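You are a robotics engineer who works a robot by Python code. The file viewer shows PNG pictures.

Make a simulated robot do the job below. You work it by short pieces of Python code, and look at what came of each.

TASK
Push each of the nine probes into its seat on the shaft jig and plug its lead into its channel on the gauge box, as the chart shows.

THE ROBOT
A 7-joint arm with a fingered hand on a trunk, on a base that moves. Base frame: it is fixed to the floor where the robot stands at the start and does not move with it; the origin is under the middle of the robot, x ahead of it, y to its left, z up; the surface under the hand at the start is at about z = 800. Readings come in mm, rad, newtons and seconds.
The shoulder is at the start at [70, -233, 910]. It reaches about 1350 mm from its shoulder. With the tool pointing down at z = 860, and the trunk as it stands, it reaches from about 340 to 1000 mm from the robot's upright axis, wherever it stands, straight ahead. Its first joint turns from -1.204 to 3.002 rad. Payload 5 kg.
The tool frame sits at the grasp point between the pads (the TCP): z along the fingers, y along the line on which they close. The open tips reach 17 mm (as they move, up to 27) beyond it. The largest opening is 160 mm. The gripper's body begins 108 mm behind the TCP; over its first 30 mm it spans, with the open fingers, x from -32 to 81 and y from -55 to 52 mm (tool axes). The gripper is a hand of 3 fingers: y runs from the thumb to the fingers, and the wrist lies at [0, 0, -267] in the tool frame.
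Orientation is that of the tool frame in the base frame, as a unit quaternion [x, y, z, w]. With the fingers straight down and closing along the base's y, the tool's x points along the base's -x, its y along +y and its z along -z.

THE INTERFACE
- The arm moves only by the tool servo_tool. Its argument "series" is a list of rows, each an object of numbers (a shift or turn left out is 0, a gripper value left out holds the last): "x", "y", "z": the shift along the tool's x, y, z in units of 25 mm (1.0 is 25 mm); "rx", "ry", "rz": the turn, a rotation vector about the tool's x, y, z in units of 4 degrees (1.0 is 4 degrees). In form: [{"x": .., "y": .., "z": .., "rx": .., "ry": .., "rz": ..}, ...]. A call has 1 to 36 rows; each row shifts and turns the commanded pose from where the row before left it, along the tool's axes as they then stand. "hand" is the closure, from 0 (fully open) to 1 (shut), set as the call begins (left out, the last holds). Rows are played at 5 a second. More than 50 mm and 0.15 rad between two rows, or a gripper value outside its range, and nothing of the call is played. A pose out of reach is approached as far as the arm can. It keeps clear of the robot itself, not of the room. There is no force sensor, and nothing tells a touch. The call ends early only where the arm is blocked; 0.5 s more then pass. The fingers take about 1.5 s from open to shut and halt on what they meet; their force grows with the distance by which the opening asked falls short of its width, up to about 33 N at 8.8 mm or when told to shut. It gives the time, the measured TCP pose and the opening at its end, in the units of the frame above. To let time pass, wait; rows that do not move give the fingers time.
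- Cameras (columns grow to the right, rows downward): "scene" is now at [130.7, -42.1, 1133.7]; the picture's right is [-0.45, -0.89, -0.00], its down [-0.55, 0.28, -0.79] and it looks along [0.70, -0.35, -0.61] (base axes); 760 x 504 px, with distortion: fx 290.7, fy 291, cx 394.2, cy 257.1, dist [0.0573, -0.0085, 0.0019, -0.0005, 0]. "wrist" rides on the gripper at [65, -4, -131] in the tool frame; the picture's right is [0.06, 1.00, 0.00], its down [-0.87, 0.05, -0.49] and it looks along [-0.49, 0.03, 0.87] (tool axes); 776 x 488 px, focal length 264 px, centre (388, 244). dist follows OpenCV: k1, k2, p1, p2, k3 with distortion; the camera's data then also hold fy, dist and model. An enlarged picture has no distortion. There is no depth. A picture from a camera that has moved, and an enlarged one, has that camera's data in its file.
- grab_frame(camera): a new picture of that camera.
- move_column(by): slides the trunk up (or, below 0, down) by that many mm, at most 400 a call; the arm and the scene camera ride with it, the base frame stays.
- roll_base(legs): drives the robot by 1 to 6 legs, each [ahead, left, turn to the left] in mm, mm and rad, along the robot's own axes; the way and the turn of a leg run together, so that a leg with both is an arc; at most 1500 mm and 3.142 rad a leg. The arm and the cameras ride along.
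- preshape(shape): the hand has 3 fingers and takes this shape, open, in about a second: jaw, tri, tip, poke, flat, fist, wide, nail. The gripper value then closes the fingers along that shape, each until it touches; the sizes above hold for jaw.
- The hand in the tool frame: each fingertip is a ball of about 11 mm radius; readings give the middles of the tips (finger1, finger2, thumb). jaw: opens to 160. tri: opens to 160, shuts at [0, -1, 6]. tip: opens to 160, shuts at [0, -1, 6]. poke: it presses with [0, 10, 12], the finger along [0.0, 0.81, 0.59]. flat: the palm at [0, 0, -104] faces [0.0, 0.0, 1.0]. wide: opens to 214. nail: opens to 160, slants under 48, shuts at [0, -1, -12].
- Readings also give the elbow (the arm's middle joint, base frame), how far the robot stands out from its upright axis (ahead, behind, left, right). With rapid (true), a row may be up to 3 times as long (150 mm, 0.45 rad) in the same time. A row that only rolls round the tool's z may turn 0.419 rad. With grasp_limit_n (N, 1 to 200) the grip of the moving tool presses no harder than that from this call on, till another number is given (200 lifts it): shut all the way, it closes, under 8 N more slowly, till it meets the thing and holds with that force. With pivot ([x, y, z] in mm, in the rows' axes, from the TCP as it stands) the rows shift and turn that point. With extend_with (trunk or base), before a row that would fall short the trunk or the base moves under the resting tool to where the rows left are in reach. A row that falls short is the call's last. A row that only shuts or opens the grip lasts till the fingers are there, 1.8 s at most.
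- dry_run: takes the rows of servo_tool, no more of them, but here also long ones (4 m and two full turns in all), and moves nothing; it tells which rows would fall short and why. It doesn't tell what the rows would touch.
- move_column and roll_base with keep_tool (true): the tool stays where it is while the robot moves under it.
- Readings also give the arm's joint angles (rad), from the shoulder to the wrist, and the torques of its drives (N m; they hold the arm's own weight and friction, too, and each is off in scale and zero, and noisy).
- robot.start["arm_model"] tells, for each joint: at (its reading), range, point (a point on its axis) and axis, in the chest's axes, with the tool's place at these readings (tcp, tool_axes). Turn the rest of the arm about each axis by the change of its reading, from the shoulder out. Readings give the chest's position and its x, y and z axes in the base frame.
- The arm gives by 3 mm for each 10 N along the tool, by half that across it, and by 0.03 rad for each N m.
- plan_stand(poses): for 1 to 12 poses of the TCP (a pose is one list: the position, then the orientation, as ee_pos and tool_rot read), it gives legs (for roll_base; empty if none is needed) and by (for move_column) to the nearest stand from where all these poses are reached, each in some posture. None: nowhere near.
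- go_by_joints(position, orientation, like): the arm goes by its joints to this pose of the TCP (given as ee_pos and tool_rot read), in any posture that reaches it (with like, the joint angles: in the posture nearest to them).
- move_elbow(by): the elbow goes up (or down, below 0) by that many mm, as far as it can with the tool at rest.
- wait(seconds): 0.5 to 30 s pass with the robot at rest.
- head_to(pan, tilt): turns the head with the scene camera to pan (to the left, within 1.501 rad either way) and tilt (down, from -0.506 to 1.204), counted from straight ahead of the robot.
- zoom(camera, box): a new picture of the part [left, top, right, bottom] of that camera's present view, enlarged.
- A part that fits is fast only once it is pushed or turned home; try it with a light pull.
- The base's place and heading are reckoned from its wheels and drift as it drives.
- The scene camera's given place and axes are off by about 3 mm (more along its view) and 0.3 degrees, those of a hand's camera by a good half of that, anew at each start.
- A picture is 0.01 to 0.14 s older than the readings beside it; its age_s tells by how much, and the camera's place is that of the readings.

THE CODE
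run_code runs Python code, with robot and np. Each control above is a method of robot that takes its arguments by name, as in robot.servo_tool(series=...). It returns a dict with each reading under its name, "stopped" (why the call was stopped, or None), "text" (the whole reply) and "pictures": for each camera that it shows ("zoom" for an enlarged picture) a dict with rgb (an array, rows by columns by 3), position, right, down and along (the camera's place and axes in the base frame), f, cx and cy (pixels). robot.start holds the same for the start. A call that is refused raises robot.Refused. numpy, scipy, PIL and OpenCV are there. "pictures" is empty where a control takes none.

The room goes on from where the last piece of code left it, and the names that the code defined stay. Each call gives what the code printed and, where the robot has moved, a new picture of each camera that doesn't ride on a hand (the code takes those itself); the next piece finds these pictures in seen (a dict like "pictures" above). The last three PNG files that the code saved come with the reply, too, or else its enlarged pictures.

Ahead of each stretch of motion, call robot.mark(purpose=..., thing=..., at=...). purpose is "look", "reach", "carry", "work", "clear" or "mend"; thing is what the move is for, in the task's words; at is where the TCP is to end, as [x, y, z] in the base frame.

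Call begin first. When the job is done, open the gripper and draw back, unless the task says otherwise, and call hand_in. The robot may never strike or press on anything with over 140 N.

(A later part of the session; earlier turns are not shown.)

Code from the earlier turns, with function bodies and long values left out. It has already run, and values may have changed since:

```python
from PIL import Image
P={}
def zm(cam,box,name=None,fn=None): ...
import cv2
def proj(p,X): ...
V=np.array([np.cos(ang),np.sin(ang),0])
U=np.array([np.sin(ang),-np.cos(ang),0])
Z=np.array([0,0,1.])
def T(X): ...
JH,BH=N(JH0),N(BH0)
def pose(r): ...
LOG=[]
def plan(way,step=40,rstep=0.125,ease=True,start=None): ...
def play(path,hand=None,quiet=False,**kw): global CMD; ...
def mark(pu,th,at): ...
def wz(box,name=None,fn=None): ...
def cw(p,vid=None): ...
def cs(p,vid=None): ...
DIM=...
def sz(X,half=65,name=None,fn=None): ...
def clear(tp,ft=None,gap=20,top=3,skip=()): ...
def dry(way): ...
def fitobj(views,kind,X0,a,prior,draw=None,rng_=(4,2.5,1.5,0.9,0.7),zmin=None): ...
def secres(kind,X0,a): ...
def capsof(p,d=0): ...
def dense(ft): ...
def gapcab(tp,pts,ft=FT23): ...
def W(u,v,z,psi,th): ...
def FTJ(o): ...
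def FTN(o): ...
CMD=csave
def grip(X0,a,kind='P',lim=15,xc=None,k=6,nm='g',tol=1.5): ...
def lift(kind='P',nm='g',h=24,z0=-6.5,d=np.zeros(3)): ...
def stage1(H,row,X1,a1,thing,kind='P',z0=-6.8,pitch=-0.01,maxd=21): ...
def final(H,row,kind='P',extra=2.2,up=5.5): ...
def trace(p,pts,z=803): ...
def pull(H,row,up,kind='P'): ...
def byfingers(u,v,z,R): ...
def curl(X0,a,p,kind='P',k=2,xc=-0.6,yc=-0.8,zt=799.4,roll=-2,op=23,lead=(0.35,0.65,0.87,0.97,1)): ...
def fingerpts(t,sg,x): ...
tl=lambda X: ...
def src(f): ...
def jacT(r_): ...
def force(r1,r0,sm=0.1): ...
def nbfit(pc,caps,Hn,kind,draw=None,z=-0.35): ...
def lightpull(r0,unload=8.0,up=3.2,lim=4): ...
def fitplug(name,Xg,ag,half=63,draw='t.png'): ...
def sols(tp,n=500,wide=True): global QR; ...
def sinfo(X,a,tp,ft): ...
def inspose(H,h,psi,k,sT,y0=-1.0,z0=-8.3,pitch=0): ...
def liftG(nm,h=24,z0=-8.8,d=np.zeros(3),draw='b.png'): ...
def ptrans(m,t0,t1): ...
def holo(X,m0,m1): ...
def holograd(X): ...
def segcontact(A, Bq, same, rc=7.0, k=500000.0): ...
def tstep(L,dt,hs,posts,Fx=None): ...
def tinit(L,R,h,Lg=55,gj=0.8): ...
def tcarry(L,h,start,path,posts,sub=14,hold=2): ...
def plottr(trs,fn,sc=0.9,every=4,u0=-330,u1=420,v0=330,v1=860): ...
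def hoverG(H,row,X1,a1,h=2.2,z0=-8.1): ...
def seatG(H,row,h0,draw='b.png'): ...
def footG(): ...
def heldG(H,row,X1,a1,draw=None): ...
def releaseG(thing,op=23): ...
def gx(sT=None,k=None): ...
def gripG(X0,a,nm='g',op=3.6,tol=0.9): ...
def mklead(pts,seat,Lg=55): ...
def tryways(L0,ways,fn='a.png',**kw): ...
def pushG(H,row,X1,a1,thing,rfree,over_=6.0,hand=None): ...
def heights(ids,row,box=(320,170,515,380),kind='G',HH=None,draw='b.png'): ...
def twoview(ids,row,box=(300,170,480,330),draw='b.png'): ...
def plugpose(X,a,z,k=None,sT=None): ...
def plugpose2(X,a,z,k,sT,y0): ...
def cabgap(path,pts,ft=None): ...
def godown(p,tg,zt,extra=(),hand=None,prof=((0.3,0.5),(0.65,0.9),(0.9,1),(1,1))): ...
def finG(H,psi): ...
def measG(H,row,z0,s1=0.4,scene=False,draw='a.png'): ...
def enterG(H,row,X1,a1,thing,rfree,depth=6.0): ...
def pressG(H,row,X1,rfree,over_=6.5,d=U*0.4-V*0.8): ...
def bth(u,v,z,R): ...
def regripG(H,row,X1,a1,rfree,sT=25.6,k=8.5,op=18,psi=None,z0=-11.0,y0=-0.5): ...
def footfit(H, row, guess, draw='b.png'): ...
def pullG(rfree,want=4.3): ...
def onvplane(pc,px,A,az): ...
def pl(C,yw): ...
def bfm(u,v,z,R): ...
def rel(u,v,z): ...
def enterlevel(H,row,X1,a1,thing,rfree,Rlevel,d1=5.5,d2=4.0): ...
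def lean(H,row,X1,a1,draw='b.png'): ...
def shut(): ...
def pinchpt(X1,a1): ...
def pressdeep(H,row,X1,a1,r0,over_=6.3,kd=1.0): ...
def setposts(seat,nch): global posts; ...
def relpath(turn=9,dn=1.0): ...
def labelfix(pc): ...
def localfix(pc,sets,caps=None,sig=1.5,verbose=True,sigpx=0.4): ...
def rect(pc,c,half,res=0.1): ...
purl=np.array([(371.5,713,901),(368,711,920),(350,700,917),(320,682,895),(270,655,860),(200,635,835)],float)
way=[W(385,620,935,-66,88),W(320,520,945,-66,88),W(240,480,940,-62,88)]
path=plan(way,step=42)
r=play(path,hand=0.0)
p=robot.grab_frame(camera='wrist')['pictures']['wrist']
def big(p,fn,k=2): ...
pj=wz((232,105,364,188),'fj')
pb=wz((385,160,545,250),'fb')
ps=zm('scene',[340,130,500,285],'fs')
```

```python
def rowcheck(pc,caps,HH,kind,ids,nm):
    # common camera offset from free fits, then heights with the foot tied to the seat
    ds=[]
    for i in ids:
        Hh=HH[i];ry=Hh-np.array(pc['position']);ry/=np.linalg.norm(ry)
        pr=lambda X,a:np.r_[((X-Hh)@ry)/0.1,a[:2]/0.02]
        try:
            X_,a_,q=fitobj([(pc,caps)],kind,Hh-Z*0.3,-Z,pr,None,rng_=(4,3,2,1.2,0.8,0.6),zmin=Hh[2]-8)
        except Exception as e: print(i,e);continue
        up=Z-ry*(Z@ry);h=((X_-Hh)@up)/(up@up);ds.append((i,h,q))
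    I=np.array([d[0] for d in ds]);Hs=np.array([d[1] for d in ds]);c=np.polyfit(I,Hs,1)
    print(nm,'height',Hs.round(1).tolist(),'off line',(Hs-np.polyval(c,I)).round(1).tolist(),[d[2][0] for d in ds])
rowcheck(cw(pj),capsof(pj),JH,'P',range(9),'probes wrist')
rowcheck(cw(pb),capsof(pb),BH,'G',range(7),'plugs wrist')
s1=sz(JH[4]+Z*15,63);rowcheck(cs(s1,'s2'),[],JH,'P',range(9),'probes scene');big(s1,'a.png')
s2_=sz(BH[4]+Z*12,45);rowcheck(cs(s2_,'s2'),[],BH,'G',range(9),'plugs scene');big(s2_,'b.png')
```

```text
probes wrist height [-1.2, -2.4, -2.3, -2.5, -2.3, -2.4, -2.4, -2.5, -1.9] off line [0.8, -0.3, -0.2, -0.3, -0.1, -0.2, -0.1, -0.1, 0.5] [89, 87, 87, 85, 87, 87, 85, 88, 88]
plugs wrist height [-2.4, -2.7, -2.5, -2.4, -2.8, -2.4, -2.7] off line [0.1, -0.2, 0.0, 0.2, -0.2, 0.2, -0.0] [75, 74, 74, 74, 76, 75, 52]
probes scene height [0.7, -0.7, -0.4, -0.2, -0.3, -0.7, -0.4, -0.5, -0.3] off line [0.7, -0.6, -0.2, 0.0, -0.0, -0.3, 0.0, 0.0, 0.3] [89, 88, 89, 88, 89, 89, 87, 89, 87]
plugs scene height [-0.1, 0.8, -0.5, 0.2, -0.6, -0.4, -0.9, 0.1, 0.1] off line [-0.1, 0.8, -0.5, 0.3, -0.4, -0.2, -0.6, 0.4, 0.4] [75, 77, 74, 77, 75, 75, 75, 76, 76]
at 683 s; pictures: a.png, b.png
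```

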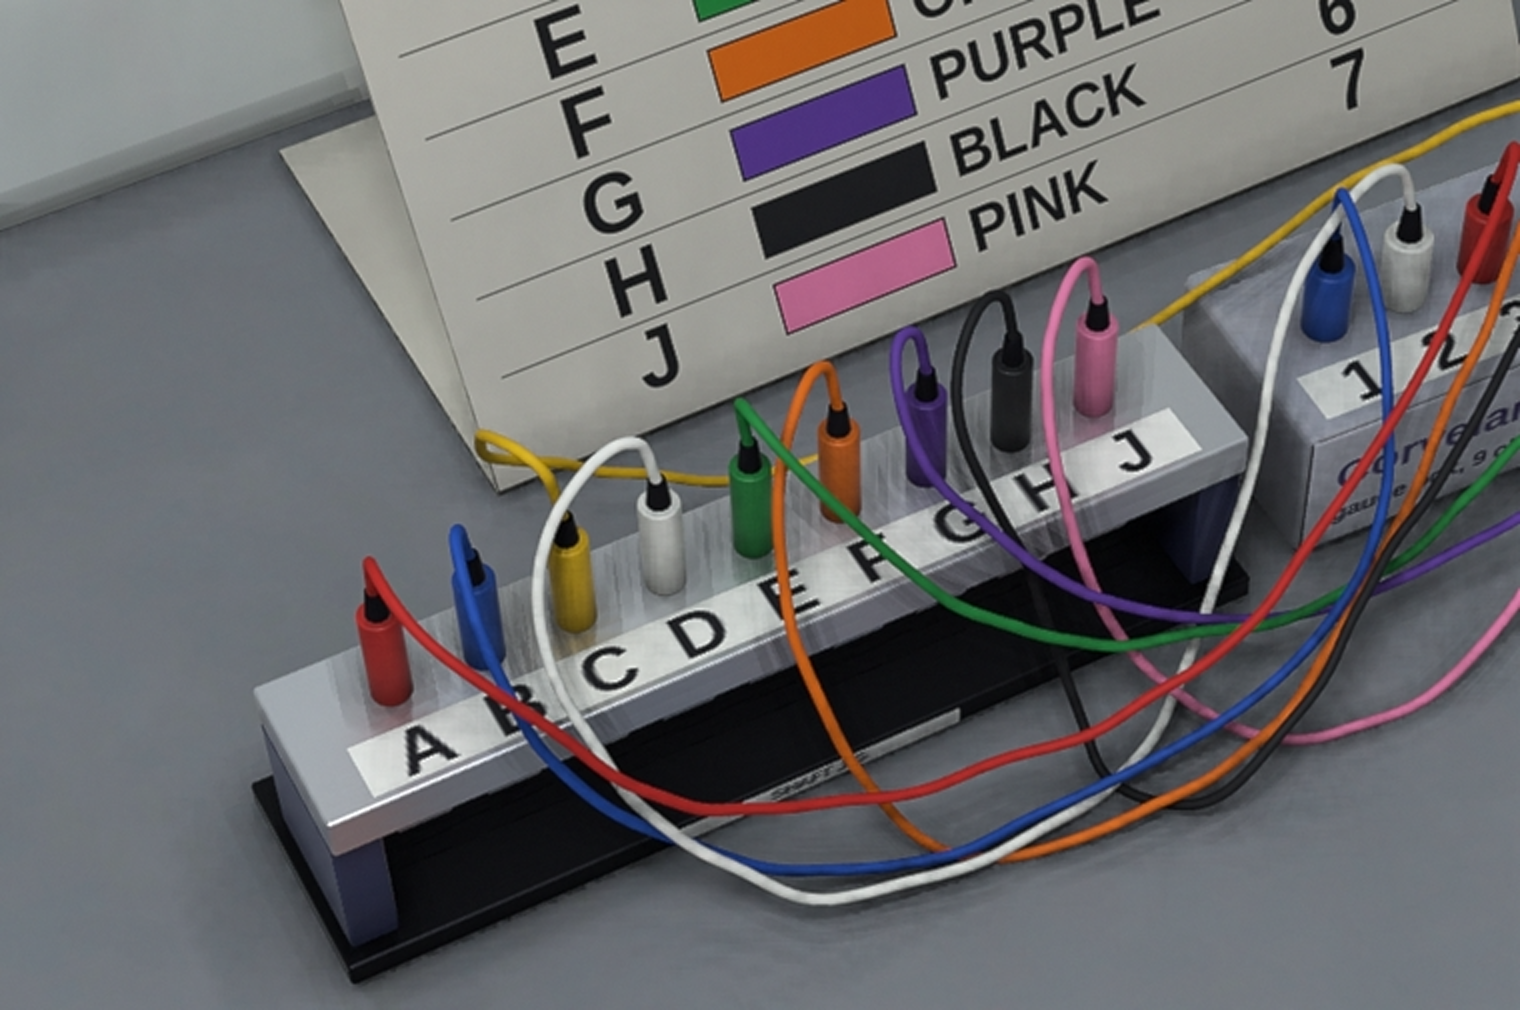

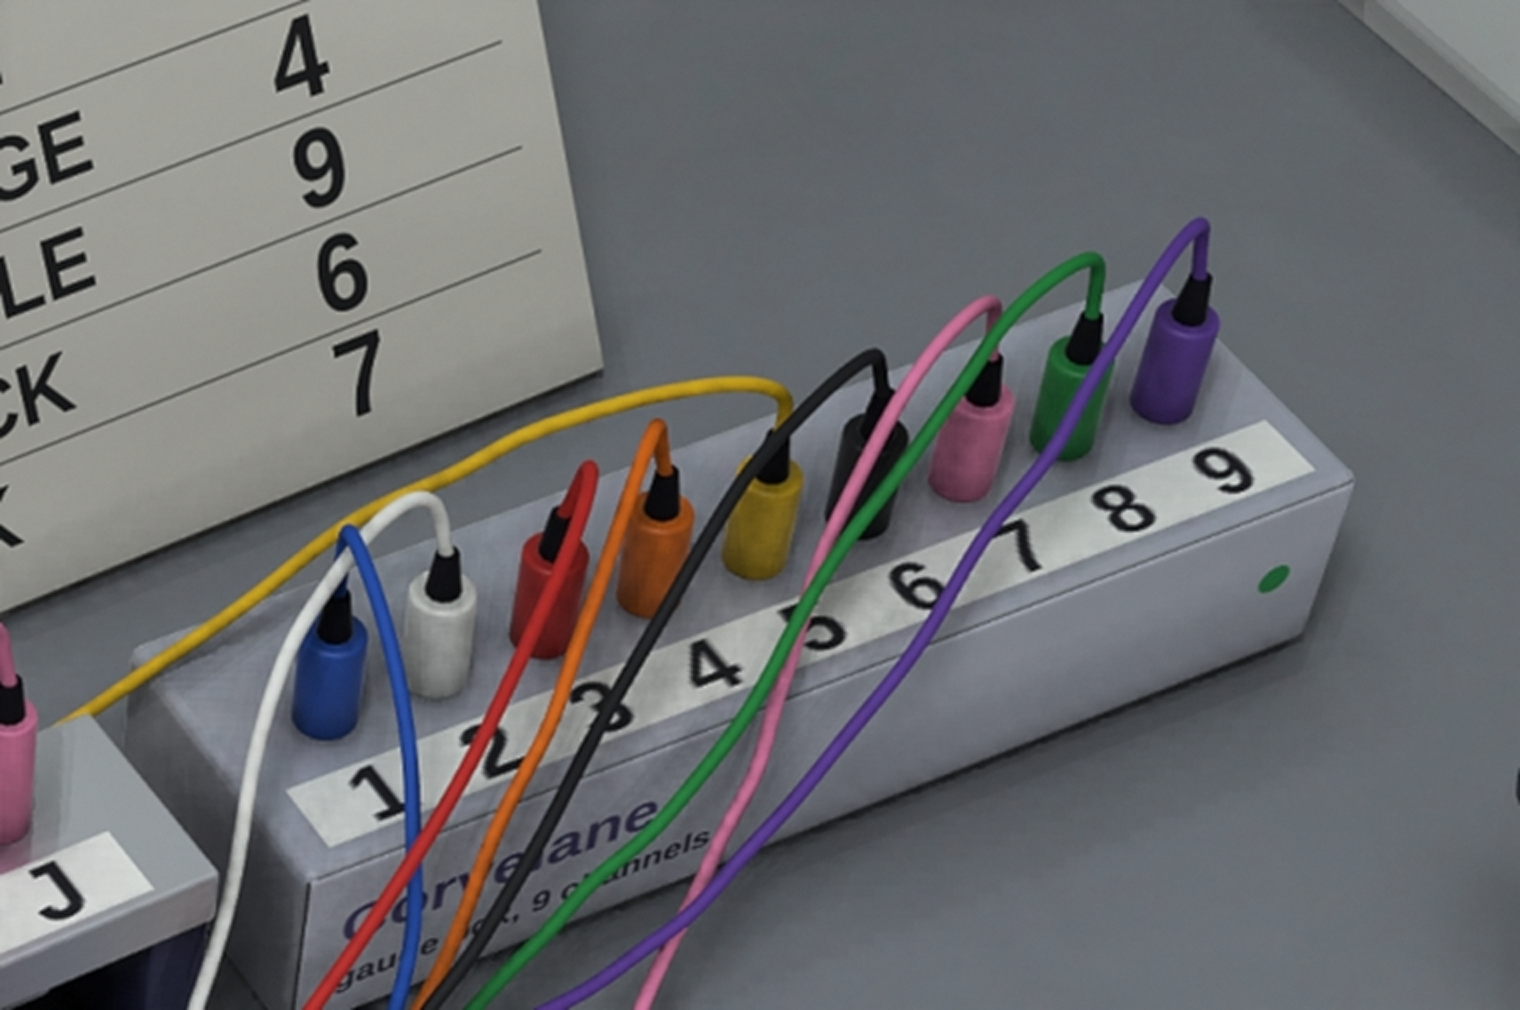

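```python
pa=wz((235,118,280,160),'fa');big(pa,'a.png')
print(list(P.keys()))
def feet(pc,ids,draw=None):
    for i in ids:
        Hh=JH[i];ry=Hh-np.array(pc['position']);ry/=np.linalg.norm(ry)
        pr=lambda X,a:np.r_[((X-Hh)@ry)/0.1,a[:2]/0.03]
        X_,a_,q=fitobj([(pc,[])],'P',Hh-Z*0.3,-Z,pr,draw if i==0 else None,rng_=(4,3,2,1.2,0.8,0.6),zmin=Hh[2]-8)
        up=Z-ry*(Z@ry);print('ABCDEFGHJ'[i],round(((X_-Hh)@up)/(up@up),2),T(X_-Hh).round(2),T(a_).round(3),q,secres('P',X_,a_))
feet(cw(pa),[0,1,2],'b.png')
sa=sz(JH[1]+Z*15,22);big(sa,'c.png');feet(cs(sa,'s2'),[0,1,2])
```

```text
['s0', 'w0', 'sA', 'sB', 'sC', 'sBox', 'wJig', 'wBox', 'sJig', 'wL', 'wY', 'wYp', 'sP1', 'sP2', 'sG1', 'sG2', 's1', 's2', 's2h', 's2hand', 'w2', 'w2Jig', 'w2Box', 'w3', 'w3f', 'w3p', 'w3b', 'w4', 'w4z', 'w4b', 'w5z', 'w6z', 'w7z', 's7', 'w8z', 's8', 'w8', 'w9z', 's9', 'w10z', 'w11z', 'w12z', 'w13z', 'w14z', 'w15z', 's15', 'w15', 'w16z', 'w17z', 'w18z', 'w19z', 'w20z', 'w21z', 'w22z', 'w23z', 'w24z', 'w25z', 'w25', 'w25b', 'w26z', 'w27z', 'w28z', 'w29z', 'w30z', 'w31z', 'w32', 's33', 'w34', 'w34z', 's35', 'w36z', 'w36', 'w36h', 'w37z', 'w38z', 'w39z', 'w40z', 'w41z', 'w42z', 'w43', 'w43z', 's43', 'w44z', 'w45z', 'w45b', 'w46b', 'w46z', 'w47b', 'w47z', 'w48z', 'w49z', 'w50b', 'w51z', 'w52z', 'w53z', 'w54z', 'w55z', 'w56z', 'w57', 's58', 'tipz', 's59', 'w59', 'w59z', 'w60z', 'w61z', 'w62z', 'w63z', 'w64z', 'w65z', 'w66z', 'w67z', 'w68z', 'w69z', 'w70', 'w71', 'w72b', 's73', 'w74', 'w74z', 'w75', 'w75z', 'w76z', 'w77z', 's78', 'w78z', 's78b', 'w79z', 'w79', 'w80z', 'w81z', 's82', 'w83', 'w83f', 'w84', 'w85', 'w86b', 'w87b', 's88', 'w89z', 'w90a', 'w90b', 'w90c', 'w91f', 's91', 'w91', 'w92b', 's93', 'w94z', 'w95a', 'w95b', 'w95c', 's96', 'w97f', 's97', 'w97', 'w98b', 's99', 'w100', 'w100z',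 'w101z', 'w102a', 'w102b', 'w102c', 'w103f', 's103', 'w103', 'w104b', 'w105z', 'w106a', 'w106b', 'w106c', 's106', 'w107f', 's107', 'w107', 'w108b', 'w109', 'w109z', 'w110z', 'w111z', 'w112a', 'w112b', 'w112c', 's112', 'w113f', 's113', 'w113', 'all1', 'hpull', 'hov', 'all2', 'pka', 'pkb', 'pkc', 'jf', 'all3', 'bla', 'blb', 'blc', 'all4', 'wha', 'whb', 'whc', 'all5', 'rda', 'rdb', 'rdc', 'tops', 'all6', 'knot', 'ora', 'orb', 'orc', 'all7', 'all8', 'ya', 'yea', 'yeb', 'yec', 'ylw', 'ov', 'ov2', 'sb', 'kn', 'kn2', 'ka', 'kb', 'kc', 'w', 'wr', 'wl', 'fl', 'co', 'bk', 't', 'fj', 'fb', 'fs', 'fa']
A -1.28 [ 0.14 -0.25 -1.23] [ 0.  0. -1.] (88, 0.88) {'ring0': 0.0, 'ring1': 0.05, 'sec0': 0.06, 'sec1': -0.16, 'sec3': 0.17}
B -2.47 [ 0.38 -0.35 -2.36] [-0.  0. -1.] (86, 0.95) {'ring0': 0.0, 'ring1': -0.0, 'sec0': 0.11, 'sec3': 0.04}
C -2.42 [ 0.38 -0.36 -2.3 ] [ 0.  0. -1.] (85, 0.92) {'ring0': 0.02, 'ring1': -0.06, 'sec0': 0.05, 'sec3': -0.0}
A 0.7 [0.4  0.24 0.27] [ 0. -0. -1.] (89, 0.89) {'ring0': -0.02, 'ring1': -0.01, 'sec0': -0.16, 'sec1': 0.15, 'sec3': -0.27}
B -0.79 [ 0.1  -0.44 -0.31] [-0.   -0.01 -1.  ] (85, 0.92) {'ring0': 0.19, 'ring1': -0.01, 'sec0': -0.16, 'sec1': 0.09, 'sec3': -0.13}
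C -0.54 [ 0.04 -0.3  -0.22] [-0.  0. -1.] (89, 0.88) {'ring0': -0.0, 'ring1': 0.23, 'sec0': -0.19, 'sec1': 0.06, 'sec3': -0.2}
at 683 s; pictures: a.png, b.png, c.png
```

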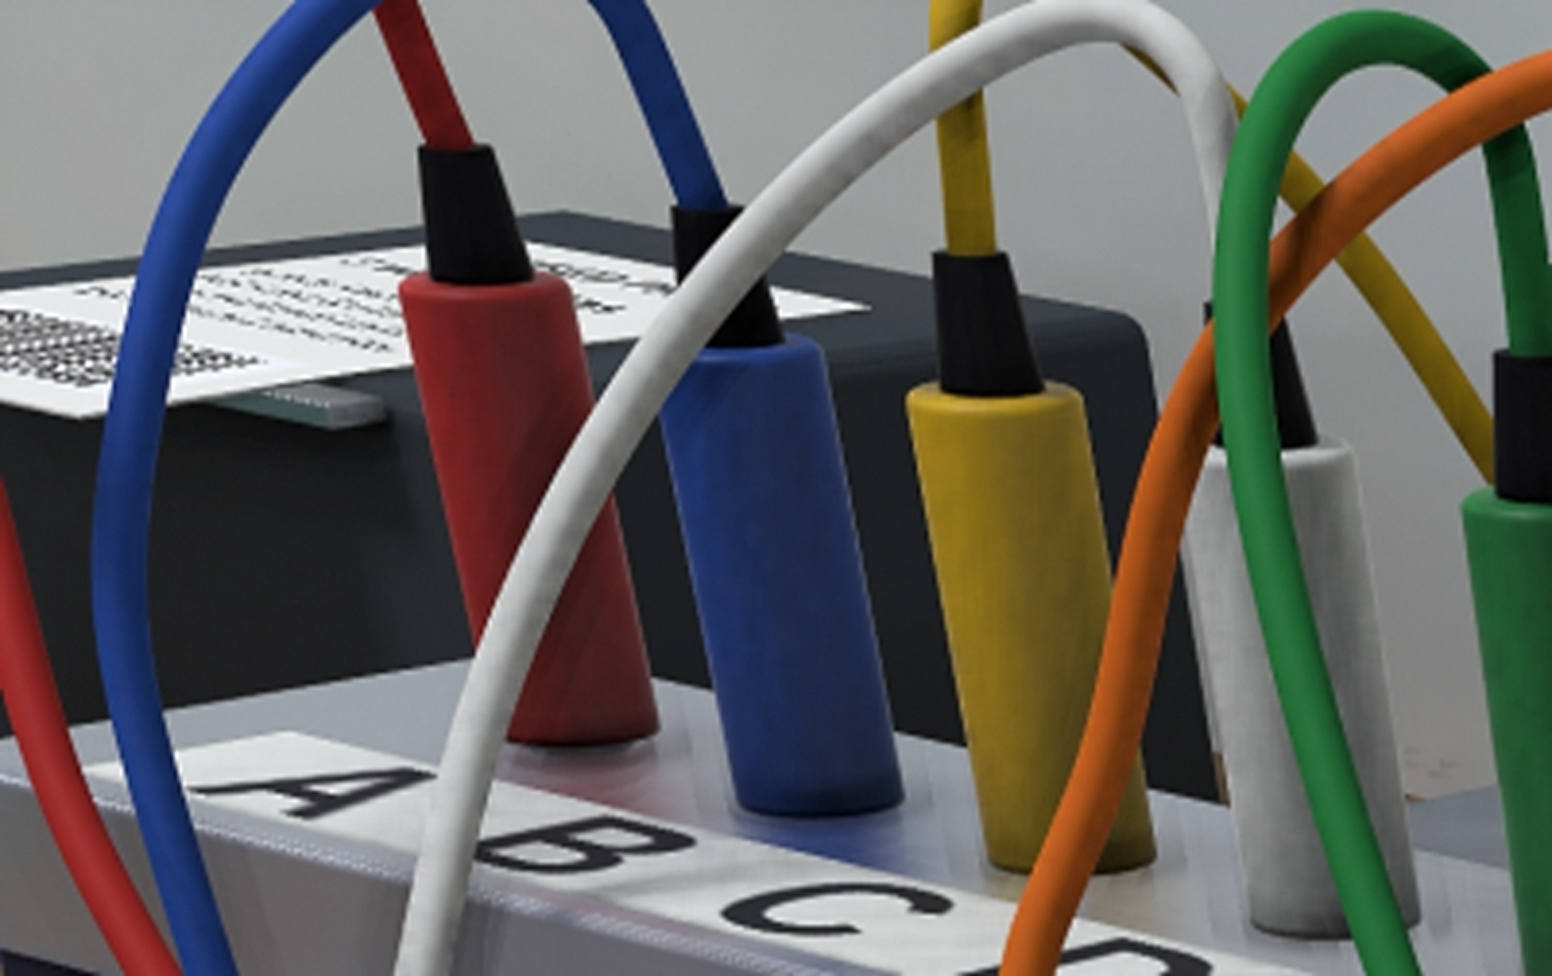

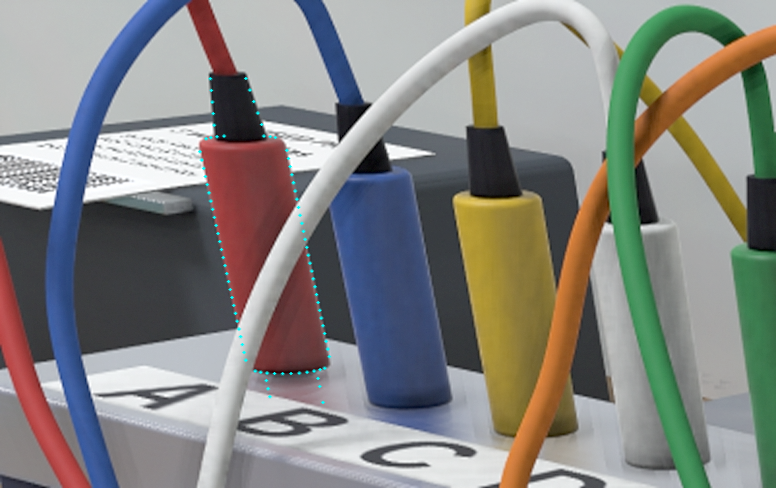

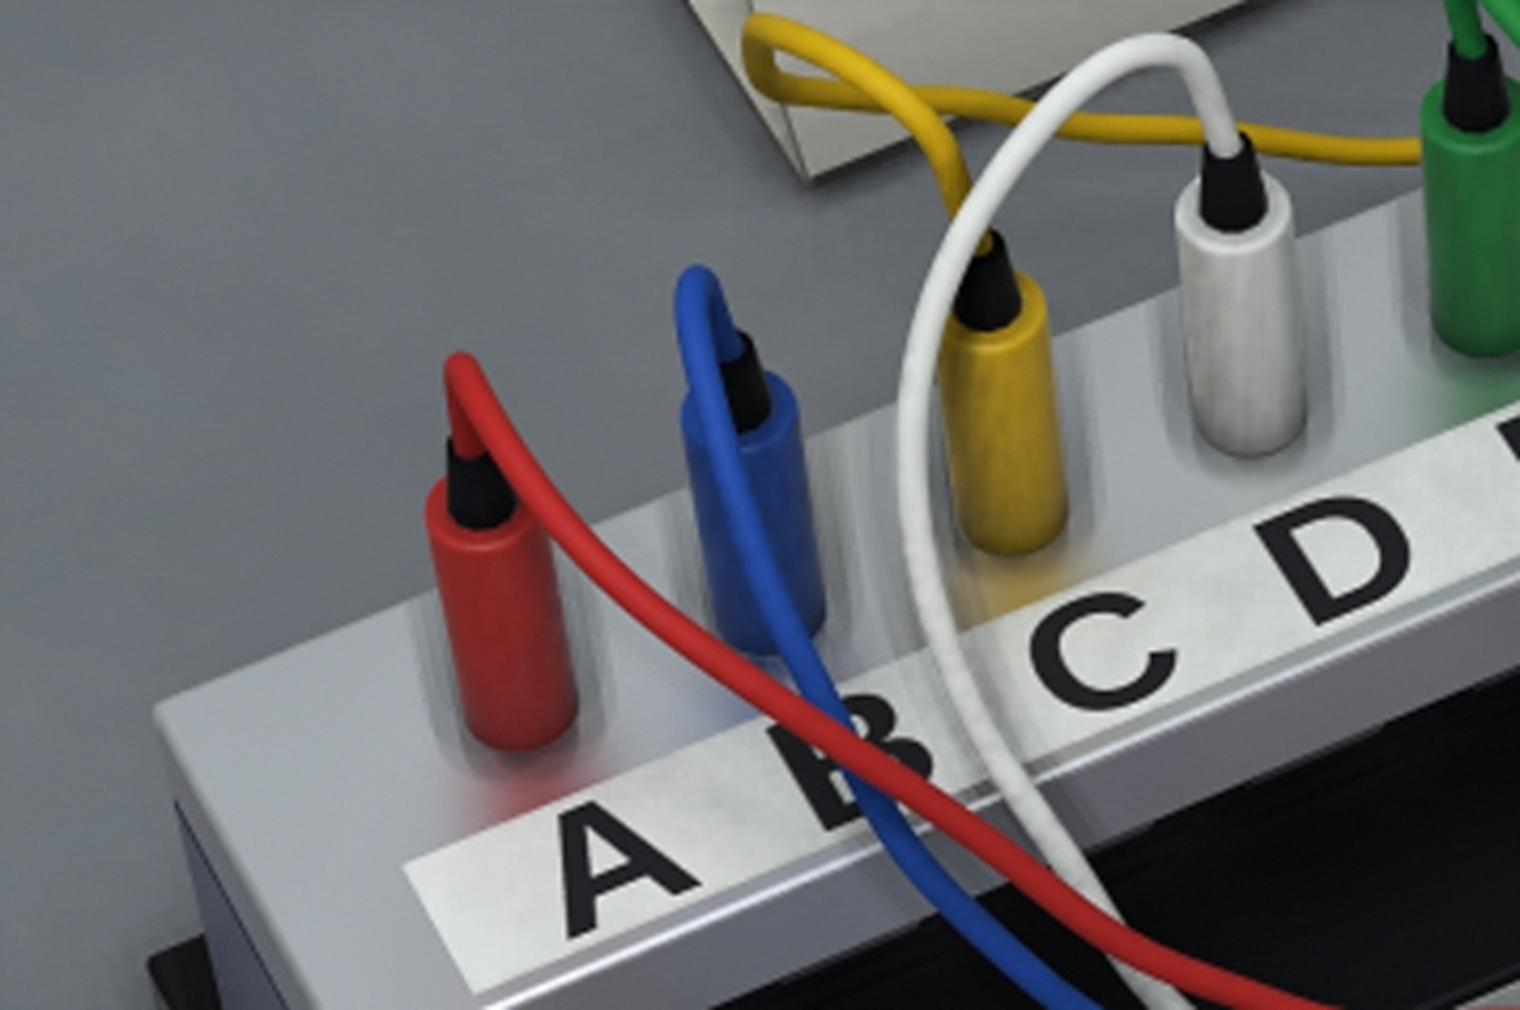

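```python
prev=None
for i,(p0,R_,r_) in enumerate(LOG):
    pt=T(pose(r_)[0])
    for k in (0,1,2,7,8):
        if np.linalg.norm(pt[:2]-T(JH[k])[:2])<14 and pt[2]<935:
            fz=force(r_,prev)[0].round(1) if prev is not None else None
            print(i,'ABCDEFGHJ'[k],r_['clock'],'cmd z',T(p0)[2].round(1),'z',pt[2].round(1),'err',(pt[2]-T(p0)[2]).round(1),'open',r_['opening'],'dF',fz)
    prev=r_
print({k:(P[k].get('time') if isinstance(P[k],dict) else None) for k in ['all1']},P['all1'].keys())
```

```text
50 A 115.7 cmd z 929.2 z 929.6 err 0.4 open 9.1 dF [ 0.  -1.3 -0.3]
51 A 117.4 cmd z 907.2 z 908.3 err 1.1 open 9.1 dF [-0.8  1.2 -2.4]
52 A 118.7 cmd z 905.0 z 905.3 err 0.3 open 8.5 dF [-0.7  0.8 -0.3]
53 A 120.2 cmd z 901.0 z 902.4 err 1.4 open 5.5 dF [ 0.8 -0.4 -2.7]
54 A 121.7 cmd z 922.0 z 921.5 err -0.5 open 20.1 dF [ 0.5 -1.9  5.3]
55 A 122.4 cmd z 922.8 z 921.3 err -1.5 open 12.2 dF [0.2 0.3 0.4]
56 A 124.0 cmd z 903.8 z 906.4 err 2.6 open 6.6 dF [-1.6  1.  -8.3]
57 A 125.3 cmd z 899.3 z 902.1 err 2.8 open 5.7 dF [ 0.4  0.5 -1.1]
58 A 126.6 cmd z 906.3 z 904.9 err -1.4 open 5.2 dF [-0.2 -2.4 18. ]
82 B 175.9 cmd z 932.6 z 933.2 err 0.6 open 5.9 dF [-1.7  1.6 -0.2]
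83 B 177.5 cmd z 907.8 z 912.2 err 4.4 open 4.9 dF [-1.4  1.6 -6.5]
84 B 178.8 cmd z 919.6 z 921.0 err 1.4 open 19.7 dF [ 1.2 -2.   5.8]
85 B 181.1 cmd z 901.4 z 905.7 err 4.3 open 4.6 dF [ 0.8  2.7 -9.8]
86 B 181.4 cmd z 899.2 z 905.5 err 6.3 open 4.6 dF [-0.7  1.1 -3.9]
87 B 182.3 cmd z 906.2 z 905.2 err -1.0 open 3.6 dF [-2.5 -2.3 14.7]
98 C 206.7 cmd z 933.8 z 933.9 err 0.1 open 4.2 dF [-0.9  0.5 -0.5]
99 C 208.0 cmd z 915.8 z 917.6 err 1.8 open 3.9 dF [-0.2  0.4 -3.4]
100 C 208.6 cmd z 913.6 z 913.2 err -0.4 open 3.6 dF [-0.5 -0.3 -0.6]
101 C 210.0 cmd z 923.9 z 924.6 err 0.7 open 18.6 dF [1.  0.6 3.8]
102 C 212.0 cmd z 901.0 z 905.3 err 4.3 open 4.2 dF [-2.1  3.5 -9.3]
103 C 212.8 cmd z 897.4 z 902.3 err 4.9 open 3.9 dF [-0.7  0.5 -5.1]
104 C 213.8 cmd z 904.9 z 902.7 err -2.2 open 3.2 dF [-0.4 -3.9 20.2]
160 H 332.8 cmd z 931.8 z 931.7 err -0.1 open 4.8 dF [-0.2  0.9 -0.1]
161 H 334.5 cmd z 908.2 z 910.8 err 2.6 open 3.5 dF [-2.8  0.5 -7.5]
162 H 335.7 cmd z 920.4 z 920.5 err 0.1 open 19.5 dF [1.7 0.7 7.1]
163 H 338.1 cmd z 900.0 z 906.9 err 6.9 open 5.1 dF [  0.6   2.3 -15.4]
164 H 339.7 cmd z 909.0 z 909.1 err 0.1 open 4.6 dF [-0.5 -2.2 23.7]
165 H 341.4 cmd z 933.0 z 932.5 err -0.5 open 4.0 dF [ 0.7 -1.2 -7.7]
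166 H 343.1 cmd z 899.0 z 906.6 err 7.6 open 3.7 dF [ -0.    6.  -22.3]
167 H 344.0 cmd z 906.4 z 907.1 err 0.7 open 3.7 dF [ 0.  -3.1 16.4]
169 H 346.5 cmd z 906.9 z 906.1 err -0.8 open 23.2 dF [-3.   3.  -0.8]
170 H 348.3 cmd z 909.9 z 907.1 err -2.8 open 7.4 dF [-0.8  0.7  4.2]
177 J 364.9 cmd z 932.6 z 933.1 err 0.5 open 6.2 dF [-0.1  0.4  0.2]
178 J 366.5 cmd z 907.9 z 910.2 err 2.3 open 4.3 dF [-1.4  2.4 -8.7]
179 J 367.7 cmd z 919.8 z 919.0 err -0.8 open 18.3 dF [ 0.3 -2.6  7.5]
180 J 370.1 cmd z 898.3 z 906.9 err 8.6 open 4.0 dF [  2.2   6.1 -17.7]
181 J 371.0 cmd z 906.6 z 906.3 err -0.3 open 3.3 dF [-1.6 -5.3 16.7]
182 J 371.9 cmd z 909.8 z 908.1 err -1.7 open 3.3 dF [-1.   0.4 10.6]
{'all1': None} dict_keys(['position', 'right', 'down', 'along', 'f', 'cx', 'cy', 'age_s', 'rgb'])
at 683 s; pictures: none, as the robot has not moved
```

```python
for k in P:
    p_=P[k]
    if not isinstance(p_,dict) or 'rgb' not in p_: continue
    if T(np.array(p_['position']))[2]<1500: continue
    try:
        pc=cs(p_,'s2');uv=proj(pc,JH[0]+Z*18)[0];h_,w_=p_['rgb'].shape[:2]
        if not(30<uv[0]<w_-30 and 30<uv[1]<h_-30) or pc['f']<900: continue
        out=[]
        for i in (0,1,2):
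            Hh=JH[i];ry=Hh-np.array(pc['position']);ry/=np.linalg.norm(ry);pr=lambda X,a:np.r_[((X-Hh)@ry)/0.1,a[:2]/0.02]
            X_,a_,q=fitobj([(pc,[])],'P',Hh,-Z,pr,None,rng_=(3,2,1.2,0.8,0.6),zmin=Hh[2]-8);up=Z-ry*(Z@ry);out.append((round(float(((X_-Hh)@up)/(up@up)),1),q[1]))
        print(k,round(pc['f']),out)
    except Exception as e: print(k,'err',e)
```

```text
s2h 1307 [(2.4, 0.52), (2.4, 0.58), (2.4, 0.53)]
s33 1586 [(1.9, 0.72), (2.7, 0.6), (2.8, 0.61)]
s35 2225 [(1.4, 0.78), (2.9, 0.58), (2.2, 0.65)]
s43 1765 [(3.8, 0.74), (3.5, 0.62), (2.5, 0.68)]
s58 986 [(1.2, 0.62), (4.8, 0.72), (3.1, 0.57)]
tipz 4689 [(0.6, 0.97), (0.8, 0.63), (2.1, 0.73)]
s82 2223 [(0.5, 0.58), (-0.4, 0.75), (2.3, 0.67)]
s88 1060 [(1.1, 0.46), (0.0, 0.57), (0.4, 0.62)]
s91 927 [(1.3, 0.45), (-0.5, 0.47), (0.1, 0.42)]
s96 927 [(1.3, 0.45), (0.1, 0.43), (0.5, 0.51)]
s97 927 [(1.3, 0.45), (0.1, 0.35), (0.5, 0.51)]
s103 927 [(1.2, 0.49), (-0.2, 0.39), (0.6, 0.56)]
s106 927 [(1.1, 0.46), (-0.1, 0.39), (0.4, 0.51)]
s107 927 [(1.3, 0.39), (-0.1, 0.52), (0.7, 0.43)]
s112 927 [(1.3, 0.4), (0.2, 0.44), (0.4, 0.56)]
s113 927 [(1.5, 0.34), (-0.1, 0.46), (0.4, 0.54)]
all2 1133 [(1.1, 0.53), (-0.1, 0.44), (0.1, 0.49)]
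all3 987 [(1.3, 0.43), (-0.2, 0.44), (0.7, 0.56)]
all4 1178 [(0.7, 0.4), (-0.7, 0.52), (-0.2, 0.49)]
all5 1635 [(0.6, 0.69), (-0.7, 0.83), (-0.2, 0.58)]
all6 1636 [(1.0, 0.66), (0.1, 0.69), (-0.2, 0.63)]
knot 1758 [(0.8, 0.84), (-0.1, 0.67), (-0.4, 0.63)]
all7 985 [(1.0, 0.45), (-0.3, 0.49), (-0.0, 0.3)]
all8 1547 [(0.6, 0.67), (-0.5, 0.57), (-0.3, 0.52)]
ov 1307 [(0.9, 0.45), (-0.7, 0.45), (-0.3, 0.4)]
fs 953 [(0.8, 0.45), (-0.5, 0.42), (-0.8, 0.44)]
at 683 s; pictures: none, as the robot has not moved
```

```python
pw1=wz((235,110,365,190),'fj');pc=cw(pw1)
def fine(pc,i,kind='P',HH=JH,z0=-2.3):
    Hh=HH[i];ry=Hh-np.array(pc['position']);ry/=np.linalg.norm(ry);pr=lambda X,a:np.r_[((X-Hh)@ry)/0.1,a[:2]/0.03]
    X_,a_,q=fitobj([(pc,[])],kind,Hh+Z*z0,-Z,pr,None,rng_=(2.5,1.5,1.0,0.7,0.5),zmin=Hh[2]-8);up=Z-ry*(Z@ry);return round(float(((X_-Hh)@up)/(up@up)),2),q[1]
print([fine(pc,i) for i in range(9)])
pq=wz((305,135,360,180),'fq');big(pq,'a.png');print([fine(cw(pq),i) for i in (6,7,8)])
sq=sz(JH[7]+Z*15,22);big(sq,'b.png');print([fine(cs(sq,'s2'),i,z0=0) for i in (6,7,8)])
pq2=wz((385,165,480,225),'fq2');print([fine(cw(pq2),i,'G',BH) for i in range(4)]);big(pq2,'c.png')
for k in ('w109','w113','w113f','jf','hpull','tops'): print(k,T(np.array(P[k]['position'])).round(),round(P[k]['f']))
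print(DIM['P'])
```

```text
[(-1.23, 0.86), (-2.38, 0.86), (-2.37, 0.92), (-2.63, 0.63), (-2.29, 0.98), (-2.52, 0.78), (-2.45, 0.91), (-2.5, 0.99), (-1.89, 0.97)]
[(-2.55, 0.96), (-2.58, 0.99), (-1.92, 0.98)]
[(-0.73, 0.95), (-0.69, 0.96), (-0.41, 0.99)]
[(-2.44, 0.96), (-2.83, 0.83), (-2.64, 0.99), (-2.36, 0.95)]
w109 [195. 571. 984.] 264
w113 [  94.  627. 1005.] 476
w113f [  94.  627. 1005.] 264
jf [143. 598. 991.] 1607
hpull [ 84. 624. 972.] 1714
tops [258. 618. 948.] 2338
{'r': 6.45, 'L': 36.5, 'secs': [(-34.5, -1.5, 6.45, 6.45), (2, 18, 4.0, 4.0), (21.5, 28.5, 3.55, 3.55), (-45.5, -38.5, 2.6, 3.5)], 'rings': [(-0.3, 6.15, 1), (-36.0, 5.95, -1), (29.7, 3.55, 1)], 'ball': (29.7, 2.9), 'tip': 32.7, 'solid': [(-36.5, 0, 6.45), (0, 19.5, 4.0), (19.5, 29.7, 3.55), (-46.5, -36.5, 2.8)]}
at 683 s; pictures: a.png, b.png, c.png
```

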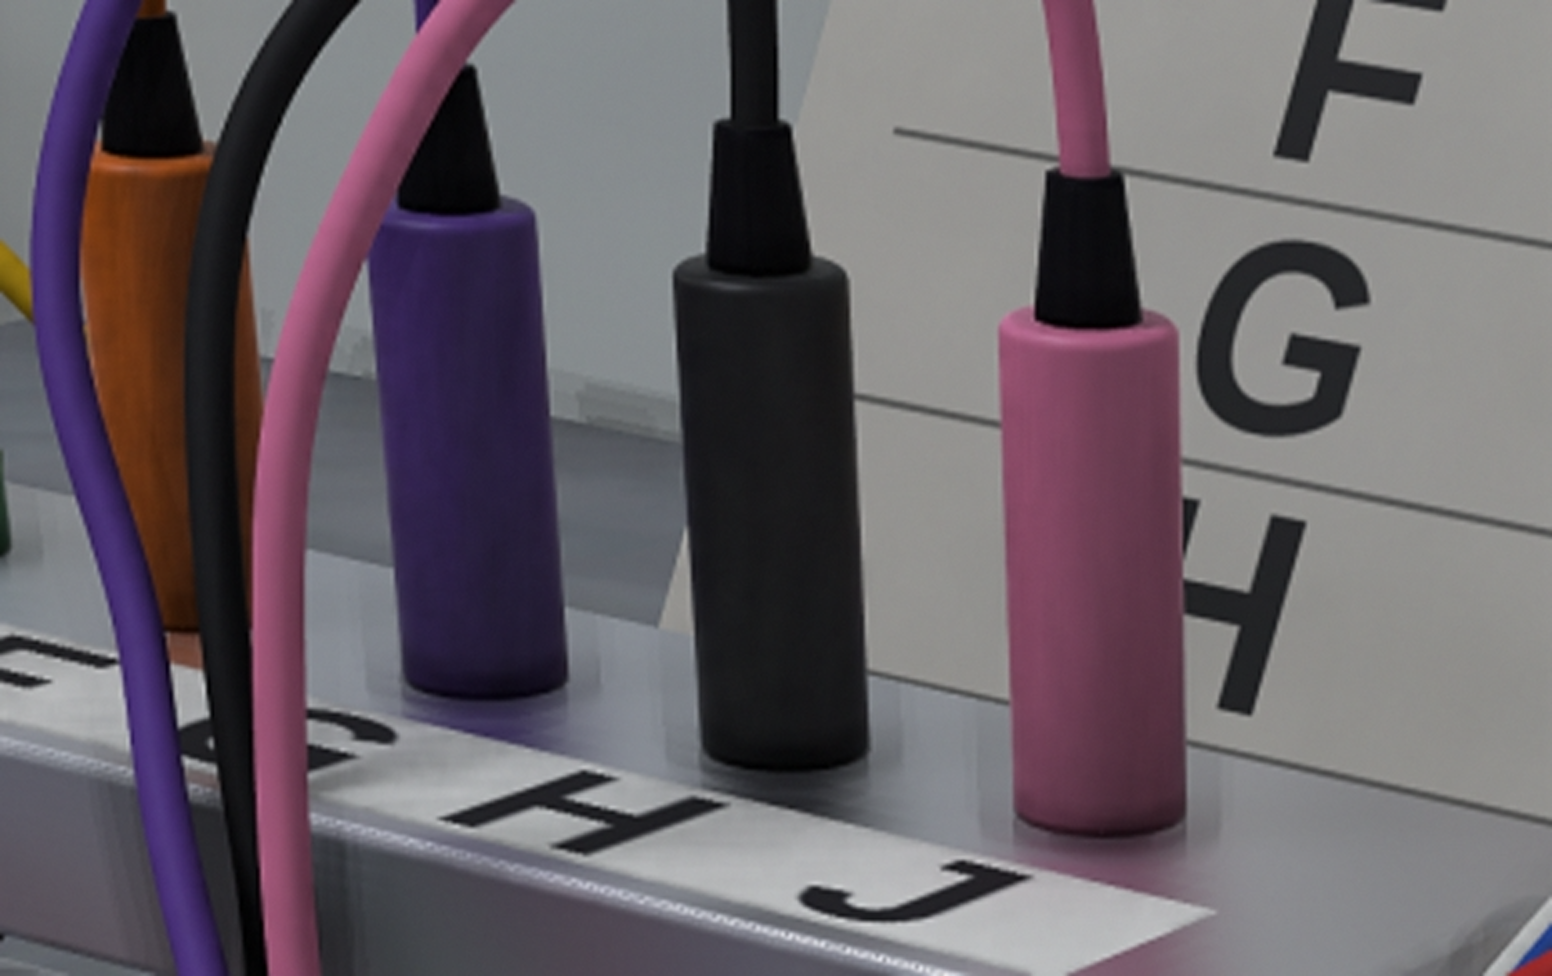

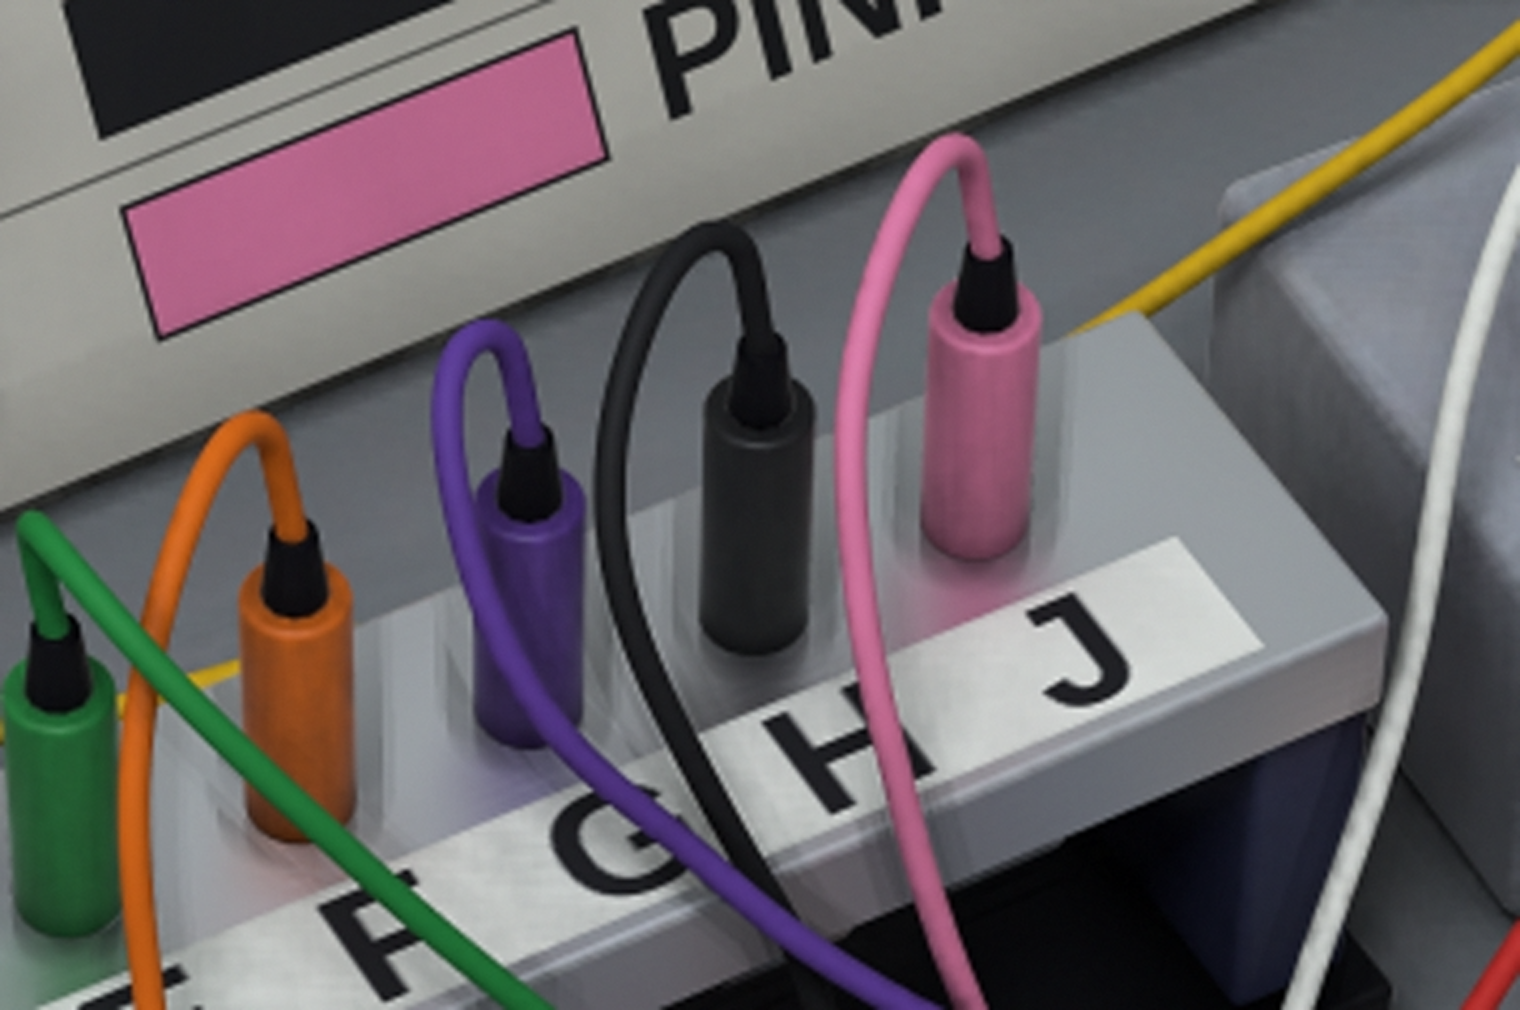

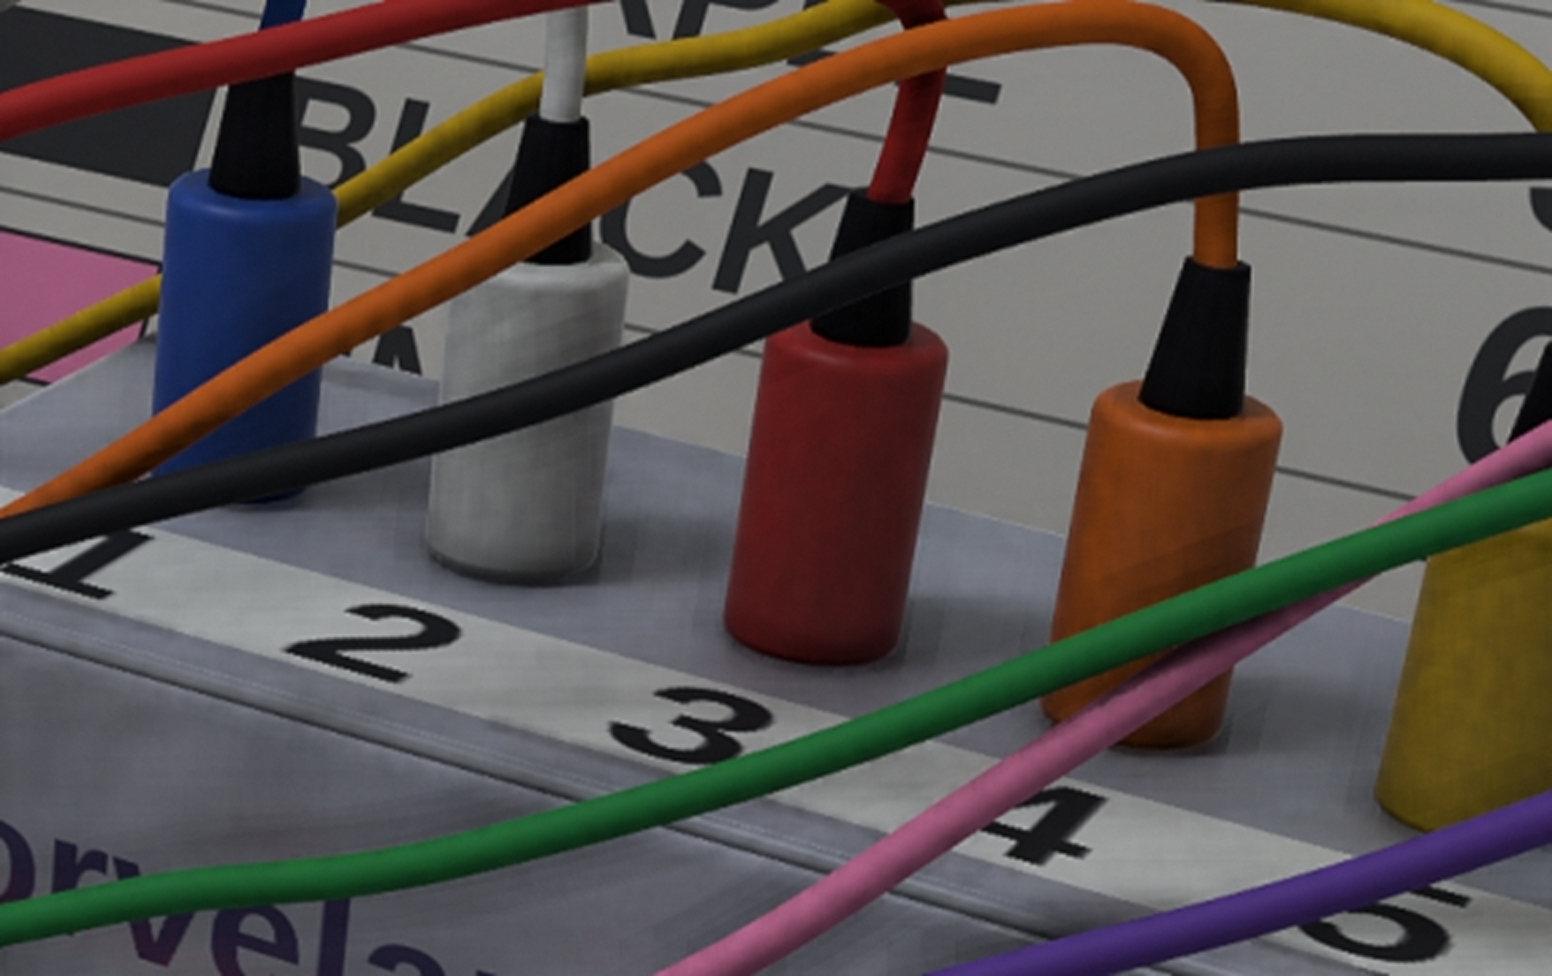

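```python
pwA=wz((205,95,365,215),'fw');big(pwA,'a.png')
sA=sz(JH[0]+Z*20+U*25-V*20,30);sJ=sz(JH[8]+Z*20-V*25,30)
Image.fromarray(np.vstack([sA['rgb'],sJ['rgb']])).save('b.png')
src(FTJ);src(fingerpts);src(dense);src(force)
```

```text
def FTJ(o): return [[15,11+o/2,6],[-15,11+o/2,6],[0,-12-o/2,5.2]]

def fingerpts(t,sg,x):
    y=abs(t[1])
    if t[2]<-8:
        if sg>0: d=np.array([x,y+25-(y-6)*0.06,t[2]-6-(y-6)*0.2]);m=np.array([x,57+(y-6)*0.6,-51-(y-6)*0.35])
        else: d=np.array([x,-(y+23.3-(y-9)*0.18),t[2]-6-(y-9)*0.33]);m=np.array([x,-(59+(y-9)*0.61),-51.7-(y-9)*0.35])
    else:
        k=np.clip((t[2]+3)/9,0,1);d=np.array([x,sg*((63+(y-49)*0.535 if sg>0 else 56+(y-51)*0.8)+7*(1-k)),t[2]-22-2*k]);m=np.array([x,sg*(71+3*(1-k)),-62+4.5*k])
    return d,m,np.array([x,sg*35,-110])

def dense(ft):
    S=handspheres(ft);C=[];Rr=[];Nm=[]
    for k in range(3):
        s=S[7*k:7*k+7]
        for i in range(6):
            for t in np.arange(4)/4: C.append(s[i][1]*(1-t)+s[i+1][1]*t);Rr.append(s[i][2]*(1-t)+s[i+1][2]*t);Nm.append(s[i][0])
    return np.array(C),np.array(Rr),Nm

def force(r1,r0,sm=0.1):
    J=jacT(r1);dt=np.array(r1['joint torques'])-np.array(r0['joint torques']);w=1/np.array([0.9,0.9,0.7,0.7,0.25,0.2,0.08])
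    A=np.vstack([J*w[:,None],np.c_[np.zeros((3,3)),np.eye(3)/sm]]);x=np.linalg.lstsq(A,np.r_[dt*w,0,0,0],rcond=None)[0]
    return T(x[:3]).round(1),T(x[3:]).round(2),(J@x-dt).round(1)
at 683 s; pictures: a.png, b.png
```

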